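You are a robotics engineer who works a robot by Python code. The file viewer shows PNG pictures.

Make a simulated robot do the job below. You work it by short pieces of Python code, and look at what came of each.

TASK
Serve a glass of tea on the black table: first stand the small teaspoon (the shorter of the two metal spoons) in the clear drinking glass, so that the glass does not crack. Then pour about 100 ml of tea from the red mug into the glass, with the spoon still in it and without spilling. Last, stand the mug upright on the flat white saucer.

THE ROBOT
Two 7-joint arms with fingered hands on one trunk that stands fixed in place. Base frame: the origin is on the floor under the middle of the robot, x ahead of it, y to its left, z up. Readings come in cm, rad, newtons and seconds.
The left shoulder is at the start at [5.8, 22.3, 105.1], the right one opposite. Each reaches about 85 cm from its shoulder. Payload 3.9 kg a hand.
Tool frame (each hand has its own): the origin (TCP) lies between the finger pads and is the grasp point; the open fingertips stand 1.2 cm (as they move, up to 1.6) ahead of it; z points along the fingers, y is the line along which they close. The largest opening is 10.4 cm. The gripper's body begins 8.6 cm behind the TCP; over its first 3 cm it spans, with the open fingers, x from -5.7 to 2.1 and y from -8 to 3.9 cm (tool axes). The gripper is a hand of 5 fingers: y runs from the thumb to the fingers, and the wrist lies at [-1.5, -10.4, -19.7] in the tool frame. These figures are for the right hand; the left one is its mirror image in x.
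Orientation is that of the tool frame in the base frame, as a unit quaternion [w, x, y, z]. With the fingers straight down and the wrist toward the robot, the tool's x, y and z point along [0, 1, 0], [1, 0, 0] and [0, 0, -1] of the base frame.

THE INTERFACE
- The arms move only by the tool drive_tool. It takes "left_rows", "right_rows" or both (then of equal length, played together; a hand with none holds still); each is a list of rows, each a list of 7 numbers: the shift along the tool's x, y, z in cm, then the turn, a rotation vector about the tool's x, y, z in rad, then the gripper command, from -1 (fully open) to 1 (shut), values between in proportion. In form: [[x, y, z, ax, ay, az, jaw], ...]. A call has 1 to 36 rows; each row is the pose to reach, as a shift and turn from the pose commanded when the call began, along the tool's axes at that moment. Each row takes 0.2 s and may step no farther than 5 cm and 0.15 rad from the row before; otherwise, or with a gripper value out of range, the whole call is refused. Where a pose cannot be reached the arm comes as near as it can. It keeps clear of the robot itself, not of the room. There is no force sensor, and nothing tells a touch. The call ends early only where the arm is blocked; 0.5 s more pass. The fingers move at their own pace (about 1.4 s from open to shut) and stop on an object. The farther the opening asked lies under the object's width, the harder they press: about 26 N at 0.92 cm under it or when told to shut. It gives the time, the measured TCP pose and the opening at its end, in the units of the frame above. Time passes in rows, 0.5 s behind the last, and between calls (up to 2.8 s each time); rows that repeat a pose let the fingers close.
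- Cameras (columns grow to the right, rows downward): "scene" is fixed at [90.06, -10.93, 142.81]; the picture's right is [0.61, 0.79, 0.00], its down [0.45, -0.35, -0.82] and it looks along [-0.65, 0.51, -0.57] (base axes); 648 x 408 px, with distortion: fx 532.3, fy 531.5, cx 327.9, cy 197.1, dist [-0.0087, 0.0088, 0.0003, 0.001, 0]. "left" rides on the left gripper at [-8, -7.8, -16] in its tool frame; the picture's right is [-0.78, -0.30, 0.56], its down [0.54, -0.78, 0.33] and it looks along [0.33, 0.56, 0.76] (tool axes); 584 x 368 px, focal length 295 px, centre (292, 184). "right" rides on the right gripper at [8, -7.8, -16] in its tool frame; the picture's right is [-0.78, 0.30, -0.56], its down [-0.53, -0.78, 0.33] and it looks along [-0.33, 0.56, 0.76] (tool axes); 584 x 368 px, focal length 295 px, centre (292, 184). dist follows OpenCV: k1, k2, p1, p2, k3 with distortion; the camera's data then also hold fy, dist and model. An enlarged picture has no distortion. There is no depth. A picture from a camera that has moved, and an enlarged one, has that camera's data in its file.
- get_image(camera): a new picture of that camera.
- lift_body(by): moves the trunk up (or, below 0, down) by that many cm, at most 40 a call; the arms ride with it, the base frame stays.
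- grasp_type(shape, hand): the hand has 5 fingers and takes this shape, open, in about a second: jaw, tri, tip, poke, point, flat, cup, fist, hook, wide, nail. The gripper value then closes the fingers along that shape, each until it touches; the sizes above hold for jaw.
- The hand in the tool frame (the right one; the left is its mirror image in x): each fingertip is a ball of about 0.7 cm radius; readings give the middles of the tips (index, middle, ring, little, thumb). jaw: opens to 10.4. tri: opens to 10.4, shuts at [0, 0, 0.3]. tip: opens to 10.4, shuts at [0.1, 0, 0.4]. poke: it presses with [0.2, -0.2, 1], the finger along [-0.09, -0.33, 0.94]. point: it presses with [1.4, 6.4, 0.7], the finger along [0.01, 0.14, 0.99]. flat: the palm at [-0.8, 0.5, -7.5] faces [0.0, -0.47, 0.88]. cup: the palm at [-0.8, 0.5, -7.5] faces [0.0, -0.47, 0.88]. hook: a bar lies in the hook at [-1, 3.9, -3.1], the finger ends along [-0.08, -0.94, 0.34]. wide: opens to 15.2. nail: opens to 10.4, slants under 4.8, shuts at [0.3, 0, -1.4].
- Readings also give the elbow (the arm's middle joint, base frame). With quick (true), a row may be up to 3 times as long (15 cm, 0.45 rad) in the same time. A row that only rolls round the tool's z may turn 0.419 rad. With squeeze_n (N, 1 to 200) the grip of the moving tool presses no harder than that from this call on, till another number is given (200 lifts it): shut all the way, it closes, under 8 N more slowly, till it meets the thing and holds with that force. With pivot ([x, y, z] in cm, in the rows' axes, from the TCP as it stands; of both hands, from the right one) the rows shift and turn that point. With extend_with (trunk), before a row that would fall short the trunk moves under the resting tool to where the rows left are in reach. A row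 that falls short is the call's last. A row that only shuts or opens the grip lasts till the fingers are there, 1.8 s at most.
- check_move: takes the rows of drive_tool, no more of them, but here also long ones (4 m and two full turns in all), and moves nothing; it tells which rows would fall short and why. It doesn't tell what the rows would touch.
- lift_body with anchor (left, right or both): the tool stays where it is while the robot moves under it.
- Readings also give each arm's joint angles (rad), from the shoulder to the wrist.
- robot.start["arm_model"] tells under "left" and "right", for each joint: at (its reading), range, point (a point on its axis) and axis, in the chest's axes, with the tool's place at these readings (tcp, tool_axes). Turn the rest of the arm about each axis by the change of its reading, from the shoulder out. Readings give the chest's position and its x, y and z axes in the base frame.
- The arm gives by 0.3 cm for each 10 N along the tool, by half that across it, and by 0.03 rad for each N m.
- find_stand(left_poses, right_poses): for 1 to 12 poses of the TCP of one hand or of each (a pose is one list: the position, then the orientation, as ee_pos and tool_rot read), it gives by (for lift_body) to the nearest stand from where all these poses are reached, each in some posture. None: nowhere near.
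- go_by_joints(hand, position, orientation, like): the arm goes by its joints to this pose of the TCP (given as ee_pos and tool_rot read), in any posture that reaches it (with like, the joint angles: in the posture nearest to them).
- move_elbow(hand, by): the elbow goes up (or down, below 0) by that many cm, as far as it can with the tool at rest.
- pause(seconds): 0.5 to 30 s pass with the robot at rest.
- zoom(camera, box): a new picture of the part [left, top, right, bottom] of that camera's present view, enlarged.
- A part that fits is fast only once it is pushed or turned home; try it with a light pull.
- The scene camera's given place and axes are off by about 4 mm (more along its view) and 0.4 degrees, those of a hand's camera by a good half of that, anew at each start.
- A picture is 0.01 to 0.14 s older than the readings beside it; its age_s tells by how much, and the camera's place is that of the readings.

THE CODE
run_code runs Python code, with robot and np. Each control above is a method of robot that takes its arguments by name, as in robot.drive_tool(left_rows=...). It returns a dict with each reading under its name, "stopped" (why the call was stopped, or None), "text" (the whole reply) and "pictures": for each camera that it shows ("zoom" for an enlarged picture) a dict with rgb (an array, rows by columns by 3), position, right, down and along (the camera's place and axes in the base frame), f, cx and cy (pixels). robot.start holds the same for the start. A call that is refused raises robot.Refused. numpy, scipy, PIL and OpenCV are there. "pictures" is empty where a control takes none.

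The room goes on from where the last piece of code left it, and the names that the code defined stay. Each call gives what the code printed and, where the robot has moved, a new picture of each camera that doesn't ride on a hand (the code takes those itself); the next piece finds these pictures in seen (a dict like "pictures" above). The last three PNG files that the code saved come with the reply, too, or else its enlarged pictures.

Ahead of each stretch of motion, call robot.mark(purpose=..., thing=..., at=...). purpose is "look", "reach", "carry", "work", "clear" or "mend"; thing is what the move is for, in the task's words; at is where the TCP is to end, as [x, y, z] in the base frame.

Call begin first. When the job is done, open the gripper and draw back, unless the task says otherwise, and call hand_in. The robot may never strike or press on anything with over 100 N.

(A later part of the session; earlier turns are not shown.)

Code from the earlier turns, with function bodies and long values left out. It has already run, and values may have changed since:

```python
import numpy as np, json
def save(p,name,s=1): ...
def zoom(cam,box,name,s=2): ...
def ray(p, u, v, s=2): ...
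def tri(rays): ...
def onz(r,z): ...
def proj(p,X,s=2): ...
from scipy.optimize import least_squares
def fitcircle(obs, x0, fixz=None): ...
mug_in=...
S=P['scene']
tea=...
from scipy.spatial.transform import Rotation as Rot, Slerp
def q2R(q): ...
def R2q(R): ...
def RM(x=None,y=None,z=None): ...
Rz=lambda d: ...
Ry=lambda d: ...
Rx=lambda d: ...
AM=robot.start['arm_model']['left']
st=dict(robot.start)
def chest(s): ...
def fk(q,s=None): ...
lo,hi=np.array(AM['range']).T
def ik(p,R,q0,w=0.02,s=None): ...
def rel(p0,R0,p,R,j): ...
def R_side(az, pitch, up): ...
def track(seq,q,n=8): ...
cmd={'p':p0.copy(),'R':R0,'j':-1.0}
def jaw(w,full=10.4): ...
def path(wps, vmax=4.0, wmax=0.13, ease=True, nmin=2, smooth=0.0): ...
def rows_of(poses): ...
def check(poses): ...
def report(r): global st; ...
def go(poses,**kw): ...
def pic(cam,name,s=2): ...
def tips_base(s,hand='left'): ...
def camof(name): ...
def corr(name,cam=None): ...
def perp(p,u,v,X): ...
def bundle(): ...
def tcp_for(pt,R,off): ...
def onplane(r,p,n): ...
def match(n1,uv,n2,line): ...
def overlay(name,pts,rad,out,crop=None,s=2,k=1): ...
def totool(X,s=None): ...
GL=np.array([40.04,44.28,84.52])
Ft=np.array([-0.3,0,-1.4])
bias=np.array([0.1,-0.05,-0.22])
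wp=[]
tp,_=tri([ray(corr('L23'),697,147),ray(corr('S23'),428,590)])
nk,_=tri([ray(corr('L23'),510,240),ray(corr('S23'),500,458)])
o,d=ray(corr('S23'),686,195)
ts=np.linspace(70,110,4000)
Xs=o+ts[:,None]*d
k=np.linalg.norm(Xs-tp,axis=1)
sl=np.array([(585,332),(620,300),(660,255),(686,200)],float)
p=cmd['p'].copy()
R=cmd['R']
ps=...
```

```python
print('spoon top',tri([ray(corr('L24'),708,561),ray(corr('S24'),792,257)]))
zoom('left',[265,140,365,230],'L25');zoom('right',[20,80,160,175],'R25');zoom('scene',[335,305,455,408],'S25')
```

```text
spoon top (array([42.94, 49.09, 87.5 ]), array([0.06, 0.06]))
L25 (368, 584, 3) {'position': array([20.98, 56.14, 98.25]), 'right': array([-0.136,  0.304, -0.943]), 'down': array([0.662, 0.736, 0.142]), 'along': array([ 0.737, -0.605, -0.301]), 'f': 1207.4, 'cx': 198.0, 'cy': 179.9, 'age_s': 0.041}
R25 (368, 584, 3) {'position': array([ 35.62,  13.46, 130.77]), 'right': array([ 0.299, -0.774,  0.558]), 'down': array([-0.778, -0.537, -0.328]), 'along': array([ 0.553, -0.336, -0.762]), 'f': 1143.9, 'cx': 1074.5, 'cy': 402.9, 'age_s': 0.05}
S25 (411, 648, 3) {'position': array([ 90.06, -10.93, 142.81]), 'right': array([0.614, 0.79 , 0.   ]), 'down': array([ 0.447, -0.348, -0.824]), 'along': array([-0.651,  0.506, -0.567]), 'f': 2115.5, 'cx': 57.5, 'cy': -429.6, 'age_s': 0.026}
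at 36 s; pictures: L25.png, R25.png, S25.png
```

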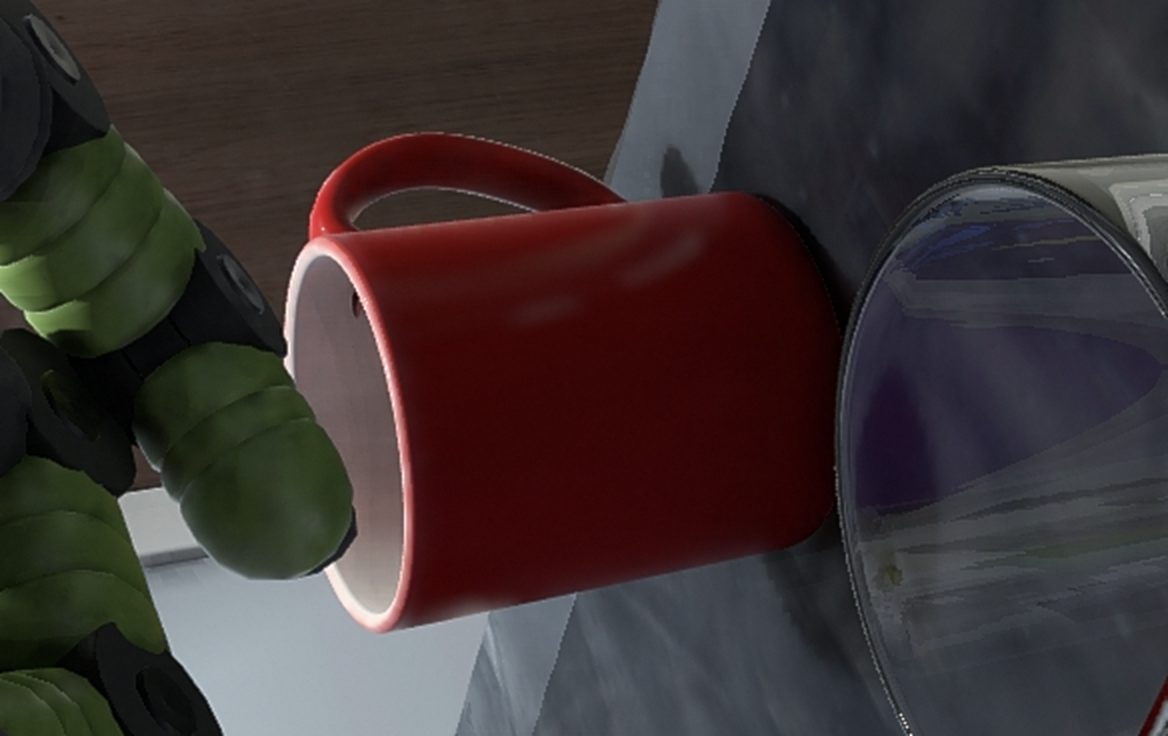

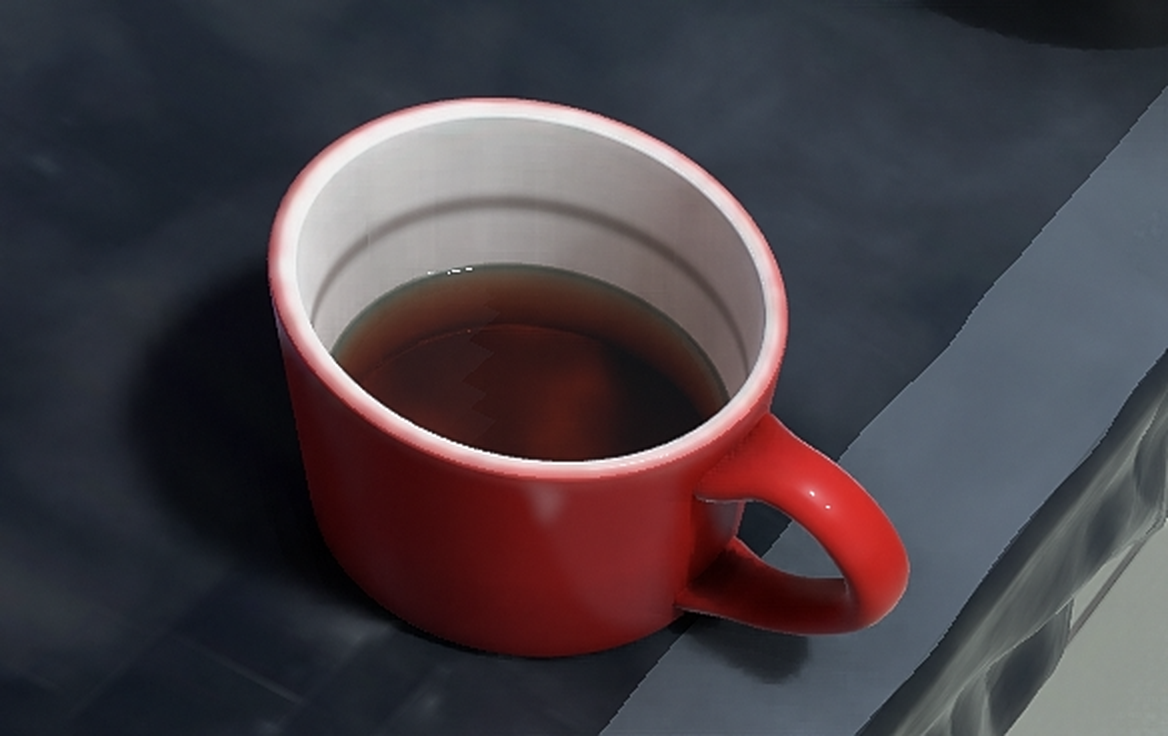

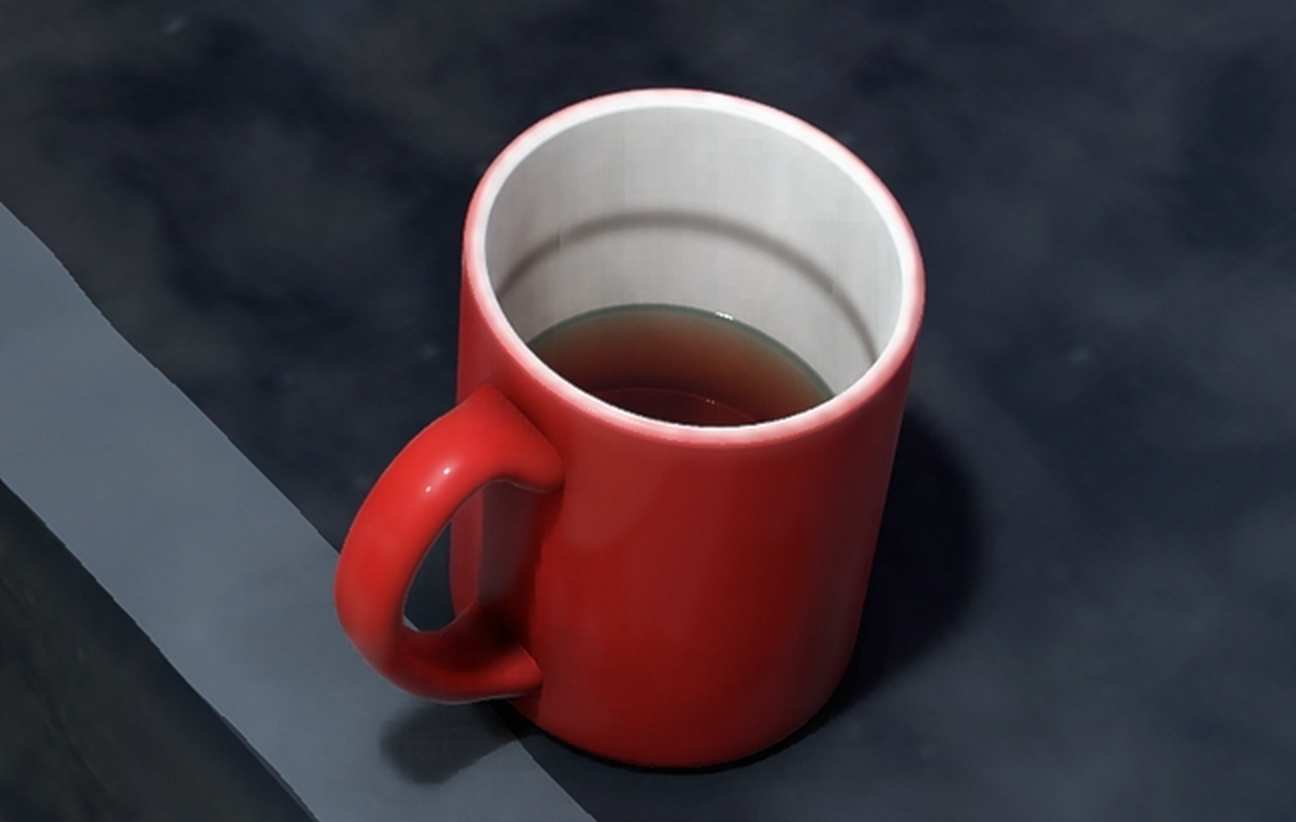

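```python
MG=np.array([57.31,27.90,84.92])
def axdist(r,c):
    o,d=r;t=((c[:2]-o[:2])@d[:2])/(d[:2]@d[:2]);X=o+t*d
    return round(float(np.linalg.norm(X[:2]-c[:2])),2),round(float(X[2]),2)
for n,pl in {'L25':[(340,234),(500,215),(650,200),(745,192),(400,628),(500,609),(650,577),(790,546)],'S25':[(464,245),(457,400),(450,580),(923,300),(898,430),(872,570),(855,655)],'r_mug':[(270,280),(290,400),(312,510)]}.items():
    print(n,[axdist(ray(corr(n),*uv),MG) for uv in pl])
# bottom contour
for z in (75.55,75.8,76.1):
    print(z,[round(float(np.linalg.norm(onz(ray(corr('S25'),*uv),z)[:2]-MG[:2])),2) for uv in [(580,750),(680,768),(760,752),(820,712)]],[round(float(np.linalg.norm(onz(ray(corr('r_mug'),*uv),z)[:2]-MG[:2])),2) for uv in [(380,607),(460,648),(540,660),(640,642)]])
# handle: outer silhouettes tangent
for az in (-100,-95,-90,-85,-80):
    n=np.array([-np.sin(np.radians(az)),np.cos(np.radians(az)),0]);u=np.array([np.cos(np.radians(az)),np.sin(np.radians(az)),0])
    o=[]
    for nm,uv in [('S25',(369,600)),('S25',(430,480)),('S25',(440,665)),('r_mug',(877,590)),('r_mug',(810,490)),('l_mug',(866,150)),('l_mug',(780,120)),('L25',(440,160))]:
        X=onplane(ray(corr(nm),*uv),MG,n);o.append((round(float((X-MG)@u),1),round(float(X[2]),1)))
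    print(az,o)
for k in tea:
    c,_=fitcircle([(corr(k),mug_in[k])],[58,28,85,4],84.9)
    for z in (79.4,79.7,80.0):
        print(k,z,[round(float(np.hypot(*(onz(ray(corr(k),u,v),z)[:2]-c[:2]))),2) for u,v in tea[k]])
```

```text
L25 [(3.96, 84.49), (3.91, 81.08), (3.8, 77.74), (3.7, 75.56), (3.97, 84.56), (3.97, 82.43), (3.89, 79.11), (3.8, 75.88)]
S25 [(3.98, 84.7), (3.89, 80.58), (3.77, 75.45), (3.95, 85.18), (3.9, 81.74), (3.85, 77.83), (3.8, 75.33)]
r_mug [(3.94, 85.05), (3.9, 80.51), (3.8, 75.57)]
75.55 [3.6, 3.57, 3.61, 3.69] [3.66, 3.64, 3.62, 3.64]
75.8 [3.77, 3.74, 3.75, 3.77] [3.73, 3.74, 3.72, 3.72]
76.1 [3.98, 3.95, 3.92, 3.88] [3.82, 3.86, 3.85, 3.83]
-100 [(6.3, 79.5), (5.2, 82.1), (4.7, 76.6), (7.6, 83.8), (5.8, 85.6), (6.5, 82.5), (5.1, 84.5), (6.2, 81.0)]
-95 [(6.8, 80.5), (5.6, 82.9), (5.0, 77.4), (7.3, 82.3), (5.5, 84.4), (6.8, 81.7), (5.3, 83.9), (6.7, 80.8)]
-90 [(7.3, 81.6), (6.1, 83.7), (5.5, 78.3), (7.0, 80.9), (5.3, 83.4), (7.1, 80.8), (5.6, 83.3), (7.2, 80.5)]
-85 [(8.0, 82.9), (6.7, 84.8), (6.0, 79.3), (6.9, 79.5), (5.1, 82.4), (7.6, 79.8), (6.0, 82.5), (7.9, 80.2)]
-80 [(8.9, 84.5), (7.5, 86.1), (6.8, 80.6), (6.7, 78.2), (5.0, 81.5), (8.2, 78.6), (6.4, 81.6), (8.8, 79.7)]
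r_mug 79.4 [3.46, 3.54, 3.64, 3.61, 3.48, 3.47]
r_mug 79.7 [3.4, 3.41, 3.47, 3.44, 3.36, 3.41]
r_mug 80.0 [3.34, 3.28, 3.3, 3.27, 3.23, 3.34]
l_mug 79.4 [3.57, 3.5, 3.59, 3.63, 3.57, 3.55]
l_mug 79.7 [3.44, 3.29, 3.36, 3.42, 3.39, 3.42]
l_mug 80.0 [3.32, 3.09, 3.13, 3.21, 3.22, 3.3]
s_mug2 79.4 [3.61, 3.7, 3.71, 3.67, 3.6, 3.54]
s_mug2 79.7 [3.45, 3.48, 3.45, 3.42, 3.38, 3.38]
s_mug2 80.0 [3.29, 3.27, 3.2, 3.16, 3.17, 3.23]
at 36 s; pictures: none, as the robot has not moved
```

```python
for n,uv in dict(sinkfront=(420,262),towel=(570,228),sinkR=(680,190),sinkmid=(520,265)).items():
    print(n,[onz(ray(S,*uv),z).round(0).tolist() for z in (75,85,95)])
SPT=np.array([42.94,49.09,87.5]);SA=np.array([32.86,64.6,77.4])
def cyl_d(X,c,R,z0,z1):
    dr=np.hypot(X[0]-c[0],X[1]-c[1])-R;dz=max(z0-X[2],X[2]-z1)
    return max(dr,dz) if min(dr,dz)<0 else np.hypot(dr,dz)
def seg_d(X,a,b):
    t=np.clip((X-a)@(b-a)/((b-a)@(b-a)),0,1);return np.linalg.norm(X-a-t*(b-a))
def obst(X,mug=True):
    o={'glass':cyl_d(X,GL,4,75.5,84.55),'spoon':seg_d(X,SPT,GL+[0,0,-4])-0.5,'plant':min(cyl_d(X,[76,51],11.5,75.5,90),seg_d(X,np.array([59.8,52,86]),np.array([68,51,93]))-1.5),'wall':78-X[1],'saucer':cyl_d(X,SA,7.5,75.5,77.4)}
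    o['table']=X[2]-75.5 if (X[1]>17 and X[0]>11) or (X[1]>41 and X[0]>-13) else 50
    if mug: o['mug']=min(cyl_d(X,MG,3.97,75.5,84.95),seg_d(X,MG+[-0.2,-7,-1.5],MG+[-0.2,-6,-7])-0.8)
    return o
def hand_spheres(w):
    h=w/2+0.72
    S_=[('idx',[-0.6,h,0.3],.8),('mid',[1.1,h,0.4],.8),('ring',[2.8,h,0],.8),('lit',[4.3,h-.2,-1.9],.8),('th',[0,-h,0.2],.85),
     ('midPIP',[1.0,0.6*h+3,-3.3],1.0),('idxPIP',[-0.8,0.6*h+2.2,-3.7],1.0),('ringPIP',[2.9,0.6*h+2.8,-3.7],1.0),('litPIP',[4.6,0.6*h+1.6,-4.8],.95),
     ('thIP',[-0.2,-0.6*h-1.8,-2.1],1.0),('thMCP',[-0.3,-0.35*h-2.4,-5.4],1.3),('thenar',[-0.2,-3.6,-8.3],2.0),
     ('kn1',[-1,2.6,-8],1.3),('kn2',[1.8,2.8,-7.8],1.3),('kn3',[4.5,2.3,-7.9],1.3),('palm1',[0,-1,-10.3],2.2),('palm2',[3.6,-1,-10.3],2.2),('heel',[1.5,-4.3,-12.2],3.6),('cuff',[1.5,-7,-15.3],4.0),('wrist',[1.5,-10.4,-19.7],5.6),('cam',[-8,-7.8,-16],2.5)]
    return S_
def clearance(p,R,w,pts,mug=True,skip=()):
    best={}
    B=[(n,p+R.apply(c),r_) for n,c,r_ in hand_spheres(w)]
    B+=[('fore',pts[3]+(pts[5]-pts[3])*t,4.6) for t in (0.2,0.4,0.6,0.8)]+[('elbow',pts[3],6)]
    for n,X,r_ in B:
        for k,v in obst(X,mug).items():
            if k in skip: continue
            if k not in best or v-r_<best[k][0]: best[k]=(round(float(v-r_),1),n)
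    return best
def sim(poses,q,mug=True,every=3,skip=()):
    worst={}
    for i,(p,R,j) in enumerate(poses):
        q,err=ik(p,R,q);_,_,pts=fk(q)
        w=(1-j)/2*10.4 if mug else 7.9
        b=clearance(p,R,w,pts,mug,skip)
        for k,v in b.items():
            if k not in worst or v[0]<worst[k][0]: worst[k]=(*v,i)
        if i%every==0 or i==len(poses)-1: print(i,q.round(2),'err',round(err,2),'elb',pts[3].round(0),'wr',pts[5].round(0))
    print(worst);return q
AZ=-47;PI=24
R_g=R_side(AZ,PI,True)
hd=np.array([np.cos(np.radians(AZ)),np.sin(np.radians(AZ)),0])
P_g=np.r_[MG[:2],81.4]+hd*1.2
pre=P_g-hd*5.5+[0,0,4.5]
Rm=Slerp([0,1],Rot.concatenate([cmd['R'],R_g]))
ps=path([([45,41,98],Rm(0.4),-1),([51,34,94],Rm(0.85),-1),(pre,R_g,-1)],smooth=3,wmax=0.14)
print(len(ps));q=sim([(p,R,-1) for p,R,j in ps],np.array(st['left_joint angles']))
q=sim([(pre+(P_g-pre)*t,R_g,-1) for t in (0.25,0.5,0.75,1)],q,every=5)
```

```text
sinkfront [[-33.0, 44.0, 75.0], [-15.0, 36.0, 85.0], [3.0, 28.0, 95.0]]
towel [[-29.0, 66.0, 75.0], [-12.0, 55.0, 85.0], [6.0, 43.0, 95.0]]
sinkR [[-30.0, 87.0, 75.0], [-12.0, 73.0, 85.0], [5.0, 58.0, 95.0]]
sinkmid [[-24.0, 54.0, 75.0], [-7.0, 44.0, 85.0], [10.0, 35.0, 95.0]]
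22
0 [-0.57  1.15  1.16  1.84  2.15 -1.4  -1.89] err 0.0 elb [-2. 53. 95.] wr [ 26.  59. 108.]
3 [-0.58  1.2   1.12  1.82  2.25 -1.23 -1.57] err 0.0 elb [-0. 54. 97.] wr [ 28.  58. 108.]
6 [-0.6   1.25  1.09  1.85  2.31 -1.01 -1.21] err 0.0 elb [ 0. 54. 98.] wr [ 29.  56. 107.]
9 [-0.67  1.27  1.06  1.91  2.31 -0.74 -0.83] err 0.0 elb [ 1. 54. 99.] wr [ 30.  54. 106.]
12 [-0.83  1.31  1.08  2.01  2.21 -0.43 -0.37] err 0.0 elb [  1.  54. 100.] wr [ 30.  50. 103.]
15 [-0.97  1.37  1.07  2.11  1.4  -0.19  0.79] err 0.0 elb [  2.  55. 102.] wr [ 31.  46. 101.]
18 [-0.11  1.21  0.24  2.16  0.68 -0.48  1.66] err 0.0 elb [ 5. 53. 94.] wr [32. 41. 97.]
21 [ 0.12  0.93  0.02  2.12  0.51 -0.69  1.79] err 0.0 elb [ 7. 49. 85.] wr [34. 38. 93.]
{'glass': (2.9, 'heel', 21), 'spoon': (4.8, 'th', 4), 'plant': (10.6, 'midPIP', 21), 'wall': (13.8, 'wrist', 0), 'saucer': (15.0, 'th', 0), 'table': (3.6, 'elbow', 21), 'mug': (2.5, 'th', 21)}
0 [ 0.17  0.88 -0.04  2.1   0.47 -0.69  1.78] err 0.0 elb [ 8. 48. 84.] wr [35. 37. 91.]
3 [ 0.27  0.74 -0.17  1.99  0.35 -0.69  1.75] err 0.0 elb [10. 44. 81.] wr [38. 34. 88.]
{'glass': (2.2, 'wrist', 2), 'spoon': (7.2, 'wrist', 3), 'plant': (10.4, 'midPIP', 1), 'wall': (24.5, 'elbow', 0), 'saucer': (15.8, 'fore', 1), 'table': (-0.9, 'elbow', 3), 'mug': (0.4, 'thIP', 3)}
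at 36 s; pictures: none, as the robot has not moved
```

```python
def ik_el(p,R,q0,ez,s=None):
    q0=np.array(q0)
    def res(q):
        pp_,RR,pts=fk(q,s)
        return np.r_[pp_-p,30*(RR*R.inv()).as_rotvec(),0.3*(pts[3][2]-ez),0.01*(q-q0)]
    r=least_squares(res,np.clip(q0,lo+.06,hi-.06),bounds=(lo+.05,hi-.05))
    return r.x,np.linalg.norm(r.fun[:6])
print(st['left_joint angles'])
for ez in (88,92,96,100,104):
    q,e=ik_el(P_g,R_g,[0,1,0,2,0.5,-0.7,1.7],ez);print(ez,q.round(2),round(e,2),fk(q)[2][3].round(0))
for ez in (92,96,100,104):
    q,e=ik_el(pre,R_g,[0,1,0,2,0.5,-0.7,1.7],ez);print('pre',ez,q.round(2),round(e,2),fk(q)[2][3].round(0))
```

```text
[-0.571, 1.134, 1.18, 1.855, 2.135, -1.422, -1.915]
88 [ 0.44  1.03 -0.52  1.99  0.11 -0.61  2.28] 0.0 [12. 50. 88.]
92 [ 0.63  1.14 -0.8   1.99 -0.03 -0.6   2.56] 0.0 [14. 52. 92.]
96 [ 0.95  1.22 -1.2   1.99 -0.16 -0.62  2.83] 0.0 [15. 52. 96.]
100 [ 1.19  1.24 -1.47  1.99 -0.2  -0.63  2.95] 0.26 [17. 53. 98.]
104 [ 1.27  1.25 -1.56  2.   -0.18 -0.63  2.95] 0.76 [17. 53. 99.]
pre 92 [ 0.16  1.18 -0.18  2.12  0.3  -0.58  2.22] 0.0 [ 8. 52. 92.]
pre 96 [ 0.28  1.32 -0.38  2.12  0.14 -0.55  2.49] 0.0 [ 9. 54. 96.]
pre 100 [ 0.68  1.43 -0.87  2.12 -0.04 -0.54  2.77] 0.0 [ 10.  55. 100.]
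pre 104 [ 1.43  1.46 -1.67  2.13 -0.13 -0.55  2.95] 0.19 [ 11.  55. 103.]
at 36 s; pictures: none, as the robot has not moved
```

```python
st_real=dict(st);cmd_real=dict(cmd)
def fake(by):
    global st
    a=0.169-0.0076*by
    st=dict(st_real);st['chest position']=[2.0-0.3*by,0.2,105.35+by];st['chest axes']=[[np.cos(a),0,-np.sin(a)],[0,1,0],[np.sin(a),0,np.cos(a)]]
def mugpose(az,tilt,lip,hand_in_mug,lipaz):
    # mug frame: origin at rim centre, axes of the base at the grasp; lipaz: azimuth of the lip in it
    Rmug=Rz(az)*Ry(tilt)*Rz(-lipaz)
    lp=3.75*np.array([np.cos(np.radians(lipaz)),np.sin(np.radians(lipaz)),0])
    c=np.array(lip,float)-Rmug.apply(lp)
    return c+Rmug.apply(hand_in_mug[0]),Rmug*hand_in_mug[1],1
HM=(P_g-MG,R_g);LA=AZ+15
def trial(by,phi=-30,azs=20):
    global st
    fake(by);cmd.update(cmd_real);cmd['p']=cmd_real['p']+[0,0,by]
    q,_=ik(cmd['p'],cmd['R'],st_real['left_joint angles'])
    ps=path([([45,41,102],Rm(0.45),-1),([51,34,95],Rm(0.85),-1),(pre,R_g,-1),(P_g,R_g,-1)],smooth=2,wmax=0.14)
    q=sim([(p,R,-1) for p,R,j in ps],q,every=4)
    cmd['p'],cmd['R']=P_g,R_g
    d=np.array([np.cos(np.radians(phi)),np.sin(np.radians(phi)),0])
    ps=path([(P_g+[0,0,9],R_g,1),mugpose(phi,15,GL+[3,-5,14],HM,LA),mugpose(phi,45,GL-1.7*d+[0,0,4],HM,LA),mugpose(phi,60,GL-1.5*d+[0,0,2],HM,LA),mugpose(phi,82,GL-1.5*d+[0,0,1.5],HM,LA)],smooth=1)
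    q=sim(ps,q,False,every=4)
    cmd['p'],cmd['R']=ps[-1][:2]
    Rs=Rz(azs-AZ)
    ps=path([mugpose(phi,45,GL-1.7*d+[0,0,5],HM,LA),(SA+[0,0,15]+Rs.apply(HM[0]),Rs*R_g,1),(SA+[0,0,8.3]+Rs.apply(HM[0]),Rs*R_g,1)],smooth=1)
    q=sim(ps,q,False,every=4)
    st=dict(st_real);cmd.update(cmd_real)
trial(13)
```

```text
0 [-0.6   1.24  1.    1.75  2.16 -1.31 -1.93] err 0.0 elb [ -3.  54. 111.] wr [ 26.  59. 120.]
4 [-0.62  1.29  0.85  1.73  2.33 -1.04 -1.62] err 0.0 elb [ -2.  54. 111.] wr [ 28.  58. 116.]
8 [-0.63  1.33  0.68  1.76  2.52 -0.7  -1.32] err 0.0 elb [ -1.  54. 112.] wr [ 29.  55. 112.]
12 [-0.5   1.38  0.35  1.83  2.8  -0.3  -1.14] err 0.0 elb [  0.  55. 112.] wr [ 30.  51. 107.]
16 [-0.03  1.31 -0.23  1.89  2.81  0.07 -0.75] err 0.0 elb [  3.  54. 109.] wr [ 31.  45. 102.]
20 [ 0.32  1.04 -0.67  1.74  2.81  0.33 -0.51] err 0.0 elb [  8.  50. 101.] wr [34. 38. 93.]
23 [ 0.39  0.8  -0.71  1.54  2.77  0.33 -0.53] err 0.0 elb [11. 45. 96.] wr [38. 34. 88.]
{'glass': (2.1, 'wrist', 22), 'spoon': (7.2, 'wrist', 22), 'plant': (10.4, 'midPIP', 21), 'wall': (13.8, 'wrist', 0), 'saucer': (19.4, 'fore', 22), 'table': (1.9, 'lit', 23), 'mug': (0.4, 'thIP', 23)}
0 [ 0.41  0.84 -0.73  1.57  2.81  0.35 -0.53] err 0.0 elb [11. 46. 97.] wr [38. 34. 89.]
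4 [ 1.39  1.28 -1.9   1.94  2.81  0.58  0.02] err 0.0 elb [ 13.  53. 115.] wr [ 33.  37. 100.]
8 [ 0.08  1.9  -0.72  2.19  2.69  0.44  0.26] err 0.0 elb [  3.  54. 128.] wr [ 23.  44. 107.]
12 [-0.31  2.23 -0.62  2.13  2.81  0.34  0.29] err 0.0 elb [ 11.  49. 135.] wr [ 23.  47. 108.]
16 [-0.65  2.52 -0.52  1.95  2.81  0.07  0.45] err 5.26 elb [ 20.  42. 137.] wr [ 29.  49. 108.]
19 [-0.68  2.52 -0.15  1.93  1.56 -0.68  1.75] err 0.0 elb [ 21.  42. 136.] wr [ 36.  40. 110.]
{'glass': (1.8, 'idx', 15), 'spoon': (2.5, 'idx', 12), 'plant': (11.2, 'midPIP', 0), 'wall': (17.2, 'elbow', 6), 'saucer': (9.1, 'ring', 14), 'table': (3.2, 'lit', 0)}
0 [-0.66  2.5  -0.18  1.95  1.51 -0.64  1.78] err 0.0 elb [ 21.  42. 136.] wr [ 35.  41. 110.]
4 [-0.21  2.11 -0.49  2.1   0.88 -0.48  2.11] err 0.0 elb [  8.  51. 133.] wr [ 26.  46. 109.]
8 [ 0.42  1.92 -1.12  2.13  0.19 -0.56  2.73] err 0.0 elb [ -0.  54. 127.] wr [ 20.  48. 105.]
12 [ 1.56  1.88 -2.16  2.09 -0.09 -0.86  2.95] err 0.0 elb [ -7.  54. 118.] wr [ 18.  48. 101.]
16 [ 2.17  2.1  -2.52  1.99 -0.15 -0.99  2.95] err 3.63 elb [-11.  51. 109.] wr [18. 50. 99.]
19 [ 2.16  2.15 -2.52  1.92 -0.13 -0.87  2.95] err 8.29 elb [-12.  50. 108.] wr [16. 53. 97.]
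{'glass': (2.2, 'idx', 0), 'spoon': (3.0, 'idxPIP', 0), 'plant': (18.1, 'idxPIP', 0), 'wall': (7.6, 'idx', 18), 'saucer': (0.8, 'lit', 19), 'table': (2.7, 'lit', 19)}
at 36 s; pictures: none, as the robot has not moved
```

```python
q=np.array([-0.794, 1.967, 0.778, 1.253, 2.496, -1.513, -1.728])
qt=np.array([-0.583, 1.222, 0.848, 1.843, 2.131, -1.101, -2.058]);pb,Rb,_=fk(qt)
q=track([('dip',pb,Rb)],q,12);print(qt)
q=np.array(robot.start['left_joint angles']);qt=np.array([-0.911, 2.22, 0.937, 1.62, 2.499, -1.094, -1.312]);pb,Rb,_=fk(qt)
q=track([('first',pb,Rb)],q,12);print(qt)
def scan(name,p,R,ezs,seeds):
    print(name)
    for ez in ezs:
        for sd_ in seeds:
            q,e=ik_el(p,R,sd_,ez)
            el=fk(q)[2][3]
            if e<0.1 and abs(el[2]-ez)<1: print('   ',ez,q.round(2),el.round(0))
seeds=[[0,1,0,2,0.5,-0.7,1.7]]
for by in (0,6):
    fake(by);print('TRUNK',by)
    scan('grasp',P_g,R_g,(84,88,92,96),seeds)
    for phi in (-30,-5):
        d=np.array([np.cos(np.radians(phi)),np.sin(np.radians(phi)),0])
        for t in (45,82): scan(f'pour {phi} {t}',*mugpose(phi,t,GL-1.5*d+[0,0,2],HM,LA)[:2],(86,94,102,110),seeds)
    for azs in (-20,0,20,40):
        Rs=Rz(azs-AZ);scan(f'saucer {azs}',SA+[0,0,8.3]+Rs.apply(HM[0]),Rs*R_g,(84,88,92,96),seeds)
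st=dict(st_real)
```

```text
dip [-0.62  1.23  0.87  1.84  2.15 -1.09 -2.07] err 0.0 elbow [ 0. 54. 97.] wrist [ 30.  55. 100.]
[-0.583  1.222  0.848  1.843  2.131 -1.101 -2.058]
first [-0.91  2.22  0.94  1.62  2.5  -1.09 -1.31] err 0.0 elbow [ 25.  47. 114.] wrist [ 51.  33. 107.]
[-0.911  2.22   0.937  1.62   2.499 -1.094 -1.312]
TRUNK 0
grasp
    84 [ 0.32  0.88 -0.31  1.99  0.25 -0.64  1.99] [11. 47. 84.]
    88 [ 0.43  1.02 -0.52  1.99  0.11 -0.61  2.28] [12. 50. 88.]
    92 [ 0.62  1.14 -0.79  1.99 -0.03 -0.6   2.56] [14. 51. 92.]
    96 [ 0.93  1.22 -1.19  1.99 -0.16 -0.61  2.83] [15. 52. 96.]
pour -30 45
    86 [-0.19  0.88  0.9   2.25  1.03 -1.74  1.06] [ 0. 49. 86.]
    94 [-0.64  1.05  1.1   2.25  1.16 -1.45  1.21] [-4. 52. 94.]
pour -30 82
    110 [-0.07  1.73  0.32  2.08  1.34 -1.78  1.4 ] [  9.  54. 110.]
pour -5 45
    86 [-0.12  0.91  0.72  2.45  0.8  -1.96  1.62] [ 2. 49. 86.]
    94 [-0.52  1.11  0.93  2.45  0.93 -1.72  1.83] [-1. 52. 94.]
    102 [-1.1   1.22  1.35  2.45  1.01 -1.5   1.98] [ -3.  54. 102.]
pour -5 82
    110 [-0.49  1.77  0.74  2.04  1.47 -1.94  1.87] [ 12.  54. 110.]
saucer -20
    84 [-0.53  0.59  1.06  1.8   1.4  -0.6   0.79] [-10.  42.  84.]
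    88 [-0.7   0.67  1.02  1.8   1.48 -0.44  0.84] [-12.  44.  88.]
    92 [-0.86  0.74  0.99  1.8   1.58 -0.28  0.86] [-13.  46.  92.]
    96 [-1.02  0.82  0.99  1.8   1.75 -0.13  0.79] [-13.  47.  96.]
saucer 0
    84 [-0.57  0.55  0.94  2.02  0.42 -0.6   1.82] [-11.  41.  84.]
    88 [-0.72  0.65  0.91  2.02  0.27 -0.54  2.11] [-13.  43.  88.]
    92 [-0.87  0.74  0.9   2.02  0.09 -0.52  2.42] [-13.  46.  92.]
    96 [-1.03  0.83  0.91  2.02 -0.1  -0.52  2.73] [-13.  47.  96.]
saucer 20
    84 [-0.52  0.63  0.74  2.13 -0.14 -1.02  2.4 ] [-9. 43. 84.]
    88 [-0.65  0.75  0.73  2.13 -0.16 -1.05  2.6 ] [-10.  46.  88.]
    92 [-0.8   0.86  0.74  2.13 -0.17 -1.07  2.78] [-10.  48.  92.]
    96 [-0.96  0.96  0.77  2.13 -0.18 -1.1   2.95] [-9. 50. 96.]
saucer 40
    84 [-0.34  0.77  0.49  2.11 -0.32 -1.53  2.65] [-4. 46. 84.]
    88 [-0.45  0.91  0.47  2.11 -0.24 -1.57  2.81] [-4. 49. 88.]
    92 [-0.56  1.03  0.47  2.11 -0.17 -1.6   2.95] [-3. 51. 92.]
TRUNK 6
grasp
    84 [ 0.21  0.6  -0.17  1.8   0.36 -0.54  1.58] [ 9. 40. 84.]
    88 [ 0.28  0.79 -0.39  1.8   0.13 -0.48  2.01] [10. 45. 88.]
    92 [ 0.41  0.94 -0.63  1.8  -0.09 -0.48  2.41] [11. 48. 92.]
    96 [ 0.62  1.05 -0.94  1.8  -0.28 -0.51  2.76] [14. 50. 96.]
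pour -30 45
    86 [-0.08  0.65  0.75  2.2   0.78 -1.73  0.87] [ 1. 43. 86.]
    94 [-0.42  0.91  0.78  2.2   0.95 -1.44  1.11] [-5. 49. 94.]
    102 [-0.81  1.09  0.94  2.2   1.03 -1.19  1.28] [ -6.  52. 102.]
pour -30 82
pour -5 45
    86 [-0.08  0.66  0.57  2.38  0.5  -1.89  1.42] [ 1. 43. 86.]
    94 [-0.35  0.95  0.59  2.38  0.67 -1.68  1.73] [-3. 50. 94.]
    102 [-0.69  1.17  0.75  2.38  0.77 -1.49  1.95] [ -3.  53. 102.]
    110 [ 1.76  1.83 -1.87  2.38  0.82 -1.29  2.15] [ -2.  54. 110.]
pour -5 82
saucer -20
    84 [-0.28  0.44  1.02  1.67  1.32 -0.73  0.54] [-6. 38. 84.]
    88 [-0.47  0.56  0.91  1.67  1.45 -0.51  0.61] [-10.  41.  88.]
    92 [-0.63  0.67  0.84  1.67  1.58 -0.33  0.63] [-12.  44.  92.]
    96 [-0.78  0.77  0.78  1.67  1.8  -0.17  0.55] [-13.  46.  96.]
saucer 0
    84 [-0.36  0.39  0.87  1.88  0.47 -0.55  1.46] [-8. 36. 84.]
    88 [-0.52  0.52  0.78  1.88  0.25 -0.47  1.88] [-11.  40.  88.]
    92 [-0.66  0.65  0.72  1.88  0.   -0.45  2.29] [-13.  43.  92.]
    96 [-0.79  0.77  0.67  1.88 -0.23 -0.47  2.67] [-13.  46.  96.]
saucer 20
    84 [-0.33  0.43  0.66  1.98 -0.27 -0.86  2.24] [-7. 37. 84.]
    88 [-0.47  0.59  0.58  1.98 -0.32 -0.92  2.51] [-9. 41. 88.]
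    92 [-0.58  0.74  0.52  1.98 -0.33 -0.98  2.73] [-10.  45.  92.]
    96 [-0.7   0.88  0.48  1.98 -0.34 -1.04  2.92] [-9. 48. 96.]
saucer 40
    84 [-0.2   0.53  0.43  1.94 -0.54 -1.33  2.56] [-3. 40. 84.]
    88 [-0.29  0.71  0.33  1.94 -0.45 -1.43  2.75] [-4. 44. 88.]
    92 [-0.37  0.88  0.25  1.94 -0.35 -1.5   2.92] [-4. 48. 92.]
at 36 s; pictures: none, as the robot has not moved
```

```python
AP=np.array(AM['point']);AA=np.array(AM['axis']);AA/=np.linalg.norm(AA,axis=1)[:,None]
TAX=np.array(AM['tool_axes']).T;u_,_,v_=np.linalg.svd(TAX);TAX=u_@v_
KK=[np.array([[0,-a[2],a[1]],[a[2],0,-a[0]],[-a[1],a[0],0]]) for a in AA]
def fkj(q):
    Rm_=np.eye(3);t=np.zeros(3);pts=[];axs=[]
    for i in range(7):
        pts.append(Rm_@AP[i]+t);axs.append(Rm_@AA[i]);th=q[i]-AM['at'][i]
        Ri=np.eye(3)+np.sin(th)*KK[i]+(1-np.cos(th))*KK[i]@KK[i]
        t=t+Rm_@(AP[i]-Ri@AP[i]);Rm_=Rm_@Ri
    c,C=chest(st);p=c+C@(Rm_@np.array(AM['tcp'])+t);pts=np.array(pts)@C.T+c;axs=np.array(axs)@C.T
    J=np.vstack([np.cross(axs,p-pts).T,30*axs.T])
    return p,C@Rm_@TAX,pts,J
def follow(poses,q,sub=2):
    q=np.array(q,float);Q=[];E=[];PT=[]
    for p,R,_ in poses:
        Rt=R.as_matrix()
        for k in (3,2,1,1):
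            pp_,RR,pts,J=fkj(q)
            e=np.r_[p-pp_,30*Rot.from_matrix(Rt@RR.T).as_rotvec()]
            q=q+J.T@np.linalg.solve(J@J.T+0.05*np.eye(6),e/k)
        Q.append(q.copy());PT.append(pts)
    return np.array(Q),np.array(PT)
def margin(Q): return np.minimum(Q-lo,hi-Q).min(0).round(2)
def mugseq(phi,azs,LA,tmax=82):
    d=np.array([np.cos(np.radians(phi)),np.sin(np.radians(phi)),0])
    cmd['p'],cmd['R']=P_g,R_g
    a=path([(P_g+[0,0,9],R_g,1),mugpose(phi,15,GL+[3,-5,14],HM,LA),mugpose(phi,45,GL-1.7*d+[0,0,4],HM,LA),mugpose(phi,60,GL-1.5*d+[0,0,2],HM,LA),mugpose(phi,tmax,GL-1.5*d+[0,0,1.5],HM,LA)],smooth=1)
    cmd['p'],cmd['R']=a[-1][:2];Rs=Rz(azs-AZ)
    b=path([mugpose(phi,45,GL-1.7*d+[0,0,5],HM,LA),(SA+[0,0,15]+Rs.apply(HM[0]),Rs*R_g,1),(SA+[0,0,8.3]+Rs.apply(HM[0]),Rs*R_g,1)],smooth=1)
    cmd.update(cmd_real);return a,b
for by in (0,5):
  fake(by)
  for ez in (88,93):
    q0,_=ik_el(P_g,R_g,[0,1,0,2,0.5,-0.7,1.7],ez)
    for phi in (-50,-35,-20):
      for la in (15,28):
        a,b=mugseq(phi,-5,AZ+la);Q,PT=follow(a+b,q0)
        print(by,ez,phi,la,'marg',margin(Q),'min|q6|',np.abs(Q[:,5]).min().round(2),'pour q',Q[len(a)-1].round(1),'elb',PT[len(a)-1,3].round(0),'end elb',PT[-1,3].round(0))
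st=dict(st_real)
```

```text
0 88 -50 15 marg [ 0.76 -0.56  0.36  0.33  2.3   1.29  0.3 ] min|q6| 0.01 pour q [-0.4  3.1 -0.7  2.1  0.4  0.2  2.7] elb [ 24.  24. 132.] end elb [-14.  47.  96.]
0 88 -50 28 marg [ 0.61 -0.6   0.36  0.38  1.66  1.17  0.48] min|q6| 0.08 pour q [-0.5  3.2 -0.8  1.9  0.6  0.6  2.5] elb [ 28.  23. 129.] end elb [-13.  44.  90.]
0 88 -35 15 marg [ 0.69 -0.66  0.38  0.21  2.39  1.28 -0.03] min|q6| 0.01 pour q [-0.5  3.2 -0.8  2.1  0.4  0.3  3. ] elb [ 26.  21. 130.] end elb [-13.  49.  99.]
0 88 -35 28 marg [ 0.66 -0.56  0.36  0.31  2.3   1.29  0.03] min|q6| 0.04 pour q [-0.5  3.1 -0.8  1.9  0.3  0.6  3. ] elb [ 27.  24. 130.] end elb [-14.  47.  96.]
0 88 -20 15 marg [ 0.57 -0.8   0.4   0.05  2.22  1.23 -0.16] min|q6| 0.01 pour q [-0.6  3.4 -0.9  2.1  0.6  0.5  3.2] elb [ 29.  16. 127.] end elb [-12.  49. 101.]
0 88 -20 28 marg [ 0.64 -0.59  0.38  0.18  2.38  1.27 -0.24] min|q6| 0.03 pour q [-0.5  3.2 -0.8  1.9  0.3  0.7  3.2] elb [ 27.  23. 129.] end elb [-13.  49.  99.]
0 93 -50 15 marg [ 0.65 -0.65  0.36  0.33  1.59  1.34  0.4 ] min|q6| 0.04 pour q [-0.5  3.2 -0.8  2.1  0.9  0.3  2.3] elb [ 27.  21. 130.] end elb [-14.  45.  91.]
0 93 -50 28 marg [1.74 0.33 0.79 0.38 0.41 0.07 0.4 ] min|q6| 0.05 pour q [ 0.8  1.4 -0.4  1.9  1.3 -1.9  0.8] elb [ 11.  55. 102.] end elb [ -4.  53. 113.]
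0 93 -35 15 marg [ 0.6  -0.75  0.36  0.21  2.03  1.33  0.3 ] min|q6| 0.01 pour q [-0.6  3.3 -0.9  2.1  0.8  0.4  2.7] elb [ 28.  18. 128.] end elb [-14.  47.  95.]
0 93 -35 28 marg [ 0.52 -0.68  0.36  0.31  1.57  1.3   0.31] min|q6| 0.1 pour q [-0.6  3.3 -0.9  1.9  0.7  0.7  2.7] elb [ 30.  20. 127.] end elb [-14.  45.  91.]
0 93 -20 15 marg [ 0.41 -0.91  0.36  0.05  1.47  1.27  0.11] min|q6| 0.04 pour q [-0.7  3.5 -1.   2.1  0.9  0.6  2.9] elb [ 31.  13. 123.] end elb [-13.  48.  97.]
0 93 -20 28 marg [ 0.52 -0.7   0.36  0.18  1.98  1.25  0.  ] min|q6| 0.04 pour q [-0.6  3.3 -0.9  1.9  0.6  0.8  3. ] elb [ 30.  20. 127.] end elb [-14.  47.  95.]
5 88 -50 15 marg [ 0.62 -0.45  0.16  0.41  2.32  1.36 -0.21] min|q6| 0.02 pour q [-0.5  3.  -0.6  2.1  0.   0.1  3.1] elb [ 25.  28. 135.] end elb [-12.  50. 102.]
5 88 -50 28 marg [ 0.46 -0.54  0.22  0.47  1.69  1.27  0.49] min|q6| 0.1 pour q [-0.7  3.1 -0.8  1.9  0.7  0.5  2.5] elb [ 29.  25. 131.] end elb [-13.  43.  91.]
5 88 -35 15 marg [-0.06  0.92  1.23  0.26  1.56  0.29  0.59] min|q6| 0.42 pour q [-1.2  1.6  1.3  2.1  1.2 -1.7  1.3] elb [  9.  55. 111.] end elb [-12.  41.  88.]
5 88 -35 28 marg [ 0.6  -0.39  0.16  0.38  2.29  1.36 -0.33] min|q6| 0.0 pour q [-0.6  3.  -0.6  1.9 -0.   0.5  3.3] elb [ 26.  29. 134.] end elb [-12.  50. 103.]
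5 88 -20 15 marg [0.2  0.86 1.47 0.09 1.61 0.22 0.66] min|q6| 0.45 pour q [-1.   1.7  1.   2.   1.3 -1.8  1.6] elb [ 10.  54. 112.] end elb [-11.  40.  87.]
5 88 -20 28 marg [0.04 0.89 1.3  0.22 1.44 0.26 0.6 ] min|q6| 0.44 pour q [-1.1  1.7  1.2  1.9  1.4 -1.7  1.4] elb [ 10.  55. 111.] end elb [-11.  40.  87.]
5 93 -50 15 marg [ 0.59 -0.49  0.17  0.41  2.27  1.4   0.41] min|q6| 0.02 pour q [-0.6  3.1 -0.7  2.1  0.6  0.1  2.6] elb [ 26.  26. 134.] end elb [-13.  46.  96.]
5 93 -50 28 marg [1.64 0.46 0.5  0.47 0.3  0.17 0.48] min|q6| 0.06 pour q [ 0.7  1.4 -0.4  1.9  1.2 -1.8  0.8] elb [ 10.  54. 105.] end elb [ -4.  54. 113.]
5 93 -35 15 marg [ 0.52 -0.61  0.16  0.26  2.27  1.39 -0.29] min|q6| 0.0 pour q [-0.6  3.2 -0.7  2.1  0.5  0.2  3. ] elb [ 28.  23. 133.] end elb [-11.  50. 103.]
5 93 -35 28 marg [ 0.48 -0.53  0.16  0.38  2.29  1.4   0.07] min|q6| 0.0 pour q [-0.7  3.1 -0.7  1.9  0.5  0.5  2.9] elb [ 29.  25. 132.] end elb [-13.  46.  96.]
5 93 -20 15 marg [ 0.37 -0.79  0.22  0.08  1.98  1.31 -0.57] min|q6| 0.07 pour q [-0.8  3.4 -0.8  2.   0.8  0.4  3.1] elb [ 31.  17. 129.] end elb [ -9.  52. 107.]
5 93 -20 28 marg [ 0.48 -0.55  0.16  0.22  2.31  1.38 -0.24] min|q6| 0.0 pour q [-0.7  3.1 -0.7  1.9  0.4  0.6  3.2] elb [ 29.  24. 132.] end elb [-12.  50. 103.]
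at 36 s; pictures: none, as the robot has not moved
```

```python
def mugseq(phi,azs,LA,tmax=82):
    d=np.array([np.cos(np.radians(phi)),np.sin(np.radians(phi)),0])
    cmd['p'],cmd['R']=P_g,R_g
    mid=(AZ+15+phi)/2 if False else (LA+phi)/2
    a=path([(P_g+[0,0,3],R_g,1),mugpose(mid,15,[55,33,94],HM,LA),mugpose(phi,32,GL+[4.5,-4.5,11],HM,LA),mugpose(phi,45,GL-1.7*d+[0,0,5],HM,LA),mugpose(phi,60,GL-1.5*d+[0,0,2],HM,LA),mugpose(phi,tmax,GL-1.5*d+[0,0,1.5],HM,LA)],smooth=1)
    cmd['p'],cmd['R']=a[-1][:2];Rs=Rz(azs-AZ)
    b=path([mugpose(phi,50,GL-2.2*d+[0,0,5],HM,LA),mugpose((phi+azs+15)/2,25,[36,55,93],HM,LA),(SA+[0,0,12]+Rs.apply(HM[0]),Rs*R_g,1),(SA+[0,0,8.3]+Rs.apply(HM[0]),Rs*R_g,1)],smooth=1)
    cmd.update(cmd_real);return a,b
for PI in (24,30):
 R_g=R_side(AZ,PI,True);HM=(P_g-MG,R_g)
 for by in (0,4,8):
  fake(by)
  for ez in (87,91):
    q0,_=ik_el(P_g,R_g,[0,1,0,2,0.5,-0.7,1.7],ez)
    for phi in (-35,-20):
        a,b=mugseq(phi,5,AZ+18);Q,PT=follow(a+b,q0)
        print(PI,by,ez,phi,'marg',margin(Q),'min|q6|',np.abs(Q[:,5]).min().round(2),'pour q',Q[len(a)-1].round(1),'elb',PT[len(a)-1,3].round(0),'end elb',PT[-1,3].round(0))
st=dict(st_real)
```

```text
24 0 87 -35 marg [0.7  0.15 0.29 0.31 1.02 1.01 0.42] min|q6| 0.12 pour q [-0.   2.4 -0.2  2.1  1.8 -1.   1.3] elb [ 12.  45. 128.] end elb [-13.  46.  92.]
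24 0 87 -20 marg [0.86 0.11 0.31 0.18 0.99 0.97 0.17] min|q6| 0.39 pour q [-0.1  2.5 -0.2  2.   1.9 -1.   1.5] elb [ 13.  43. 129.] end elb [-13.  48.  96.]
24 0 91 -35 marg [0.67 0.17 0.29 0.31 1.15 0.61 0.49] min|q6| 0.36 pour q [ 0.1  2.  -0.1  2.1  1.5 -1.4  1.3] elb [  9.  52. 119.] end elb [-13.  46.  91.]
24 0 91 -20 marg [0.78 0.24 0.3  0.18 1.25 0.55 0.29] min|q6| 0.53 pour q [ 0.   2.1  0.   2.   1.6 -1.5  1.6] elb [ 10.  51. 120.] end elb [-13.  47.  95.]
24 4 87 -35 marg [ 0.39 -0.75  0.14  0.34  1.56  1.35  0.33] min|q6| 0.04 pour q [-0.8  3.3 -0.9  2.   1.   0.5  2.5] elb [ 31.  18. 128.] end elb [-13.  46.  94.]
24 4 87 -20 marg [ 0.29 -0.85  1.46  0.2   0.17  0.79  0.14] min|q6| 0.07 pour q [-0.9  3.4 -1.   2.   1.   0.6  2.9] elb [ 32.  15. 125.] end elb [ 13.  52. 119.]
24 4 91 -35 marg [0.59 0.16 0.14 0.34 1.27 0.76 0.41] min|q6| 0.32 pour q [-0.1  2.1 -0.   2.   1.5 -1.3  1.4] elb [ 11.  51. 123.] end elb [-13.  45.  93.]
24 4 91 -20 marg [ 0.83  0.33  0.14  0.2   1.23  0.78 -0.03] min|q6| 0.48 pour q [-0.2  2.2 -0.   2.   1.6 -1.2  1.6] elb [ 13.  49. 126.] end elb [-12.  49. 100.]
24 8 87 -35 marg [0.41 0.65 1.52 0.38 1.64 0.47 1.26] min|q6| 0.49 pour q [-0.7  1.7  0.7  2.   1.2 -1.5  1.4] elb [  9.  54. 116.] end elb [-5. 32. 83.]
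24 8 87 -20 marg [0.52 0.66 1.57 0.23 1.51 0.39 1.15] min|q6| 0.49 pour q [-0.6  1.8  0.5  2.   1.3 -1.5  1.6] elb [ 11.  54. 119.] end elb [-5. 32. 83.]
24 8 91 -35 marg [ 0.55  0.2  -0.01  0.38  1.37  0.96  0.21] min|q6| 0.31 pour q [-0.4  2.2 -0.   2.   1.5 -1.1  1.5] elb [ 14.  49. 129.] end elb [-12.  46.  97.]
24 8 91 -20 marg [ 0.73  0.19  0.05  0.23  1.16  1.06 -0.63] min|q6| 0.46 pour q [-0.4  2.4 -0.1  2.   1.7 -0.9  1.7] elb [ 17.  45. 132.] end elb [ -5.  54. 111.]
30 0 87 -35 marg [0.95 0.22 0.39 0.31 1.16 0.75 0.29] min|q6| 0.39 pour q [-0.1  2.2 -0.1  2.   1.6 -1.3  1.3] elb [ 12.  48. 124.] end elb [-12.  49.  99.]
30 0 87 -20 marg [1.04 0.24 0.43 0.21 1.15 0.63 0.15] min|q6| 0.56 pour q [-0.1  2.2 -0.   2.   1.7 -1.4  1.5] elb [ 13.  48. 124.] end elb [-11.  50. 101.]
30 0 91 -35 marg [0.91 0.25 0.38 0.31 1.24 0.3  0.34] min|q6| 0.48 pour q [-0.1  1.9  0.2  2.   1.4 -1.6  1.3] elb [ 11.  53. 115.] end elb [-12.  49.  98.]
30 0 91 -20 marg [ 0.92  0.49  1.42 -0.24  1.18 -0.05  0.74] min|q6| 0.72 pour q [-0.2  1.9  0.4  2.   1.5 -1.7  1.5] elb [ 12.  53. 114.] end elb [ 3. 32. 74.]
30 4 87 -35 marg [0.88 0.17 0.22 0.34 1.19 1.   0.1 ] min|q6| 0.32 pour q [-0.3  2.4 -0.1  2.   1.7 -1.   1.4] elb [ 16.  45. 130.] end elb [-11.  50. 102.]
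30 4 87 -20 marg [ 0.85  0.23  0.32  0.22  1.12  0.83 -0.18] min|q6| 0.5 pour q [-0.3  2.3 -0.   2.   1.7 -1.2  1.6] elb [ 16.  46. 129.] end elb [ -8.  52. 107.]
30 4 91 -35 marg [0.86 0.34 0.2  0.34 1.36 0.51 0.19] min|q6| 0.43 pour q [-0.3  2.   0.2  2.   1.4 -1.5  1.3] elb [ 12.  52. 120.] end elb [-11.  50. 101.]
30 4 91 -20 marg [ 0.8   0.35  0.27  0.22  1.33  0.45 -0.08] min|q6| 0.57 pour q [-0.4  2.   0.2  2.   1.5 -1.5  1.6] elb [ 13.  51. 121.] end elb [ -9.  52. 105.]
30 8 87 -35 marg [0.51 0.67 1.55 0.37 1.57 0.45 1.37] min|q6| 0.63 pour q [-0.6  1.9  0.5  2.   1.3 -1.5  1.4] elb [ 12.  53. 120.] end elb [-4. 32. 83.]
30 8 87 -20 marg [0.56 0.54 1.59 0.25 1.39 0.23 1.29] min|q6| 0.63 pour q [-0.6  2.   0.3  1.9  1.5 -1.4  1.6] elb [ 15.  51. 123.] end elb [-4. 32. 83.]
30 8 91 -35 marg [ 0.67  0.44  0.02  0.37  1.44  0.74 -0.13] min|q6| 0.39 pour q [-0.5  2.1  0.2  2.   1.4 -1.3  1.4] elb [ 14.  51. 126.] end elb [ -9.  52. 106.]
30 8 91 -20 marg [ 0.64  0.37  0.31  0.25  1.27  0.76 -0.53] min|q6| 0.53 pour q [-0.5  2.2  0.1  1.9  1.6 -1.3  1.6] elb [ 16.  49. 128.] end elb [ -3.  54. 113.]
at 36 s; pictures: none, as the robot has not moved
```

```python
PI=25;R_g=R_side(AZ,PI,True);HM=(P_g-MG,R_g)
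pre=P_g-hd*5.0+[0,0,4.5]
Rm=Slerp([0,1],Rot.concatenate([cmd['R'],R_g]))
def bez(pc,rv,n=None):
    # quadratic bend in position and rotation
    P0,P2=cmd['p'],pre
    wps=[]
    for t in np.linspace(0,1,11)[1:]:
        b=4*t*(1-t)
        wps.append((P0+(P2-P0)*t+b*pc,Rot.from_rotvec(b*rv)*Rm(t),-1))
    return path(wps,wmax=0.14)
def minclear(poses,PT,w=10.4,mug=True,skip=()):
    worst={}
    for i,((p,R,j),pts) in enumerate(zip(poses,PT)):
        for k,v in clearance(p,R,w,pts,mug,skip).items():
            if k not in worst or v[0]<worst[k][0]: worst[k]=(*v,i)
    return worst
tail=[(pre+(P_g-pre)*t,R_g,-1) for t in (0.25,0.5,0.75,1)]
rng=np.random.default_rng(0);out=[]
for i in range(160):
    pc=np.array([0,0,6.])+rng.normal(size=3)*[3,3,2];rv=rng.normal(size=3)*0.25
    ps=bez(pc,rv);Q,PT=follow(ps+tail,st['left_joint angles'])
    out.append((PT[-1,3,2],margin(Q).min(),np.abs(Q[:,5]).min(),np.abs(np.diff(Q,axis=0)).max(),len(ps),pc,rv,Q[-1]))
good=[o for o in out if 87<o[0]<95 and o[1]>0.1]
good.sort(key=lambda o:o[3])
for o in good[:10]: print(np.round(o[:5],2),o[5].round(1),o[6].round(2),o[7].round(2))
print(np.percentile([o[0] for o in out],[5,25,50,75,95]))
```

```text
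[ 79.692  86.927 101.394 104.78  107.504]
at 36 s; pictures: none, as the robot has not moved
```

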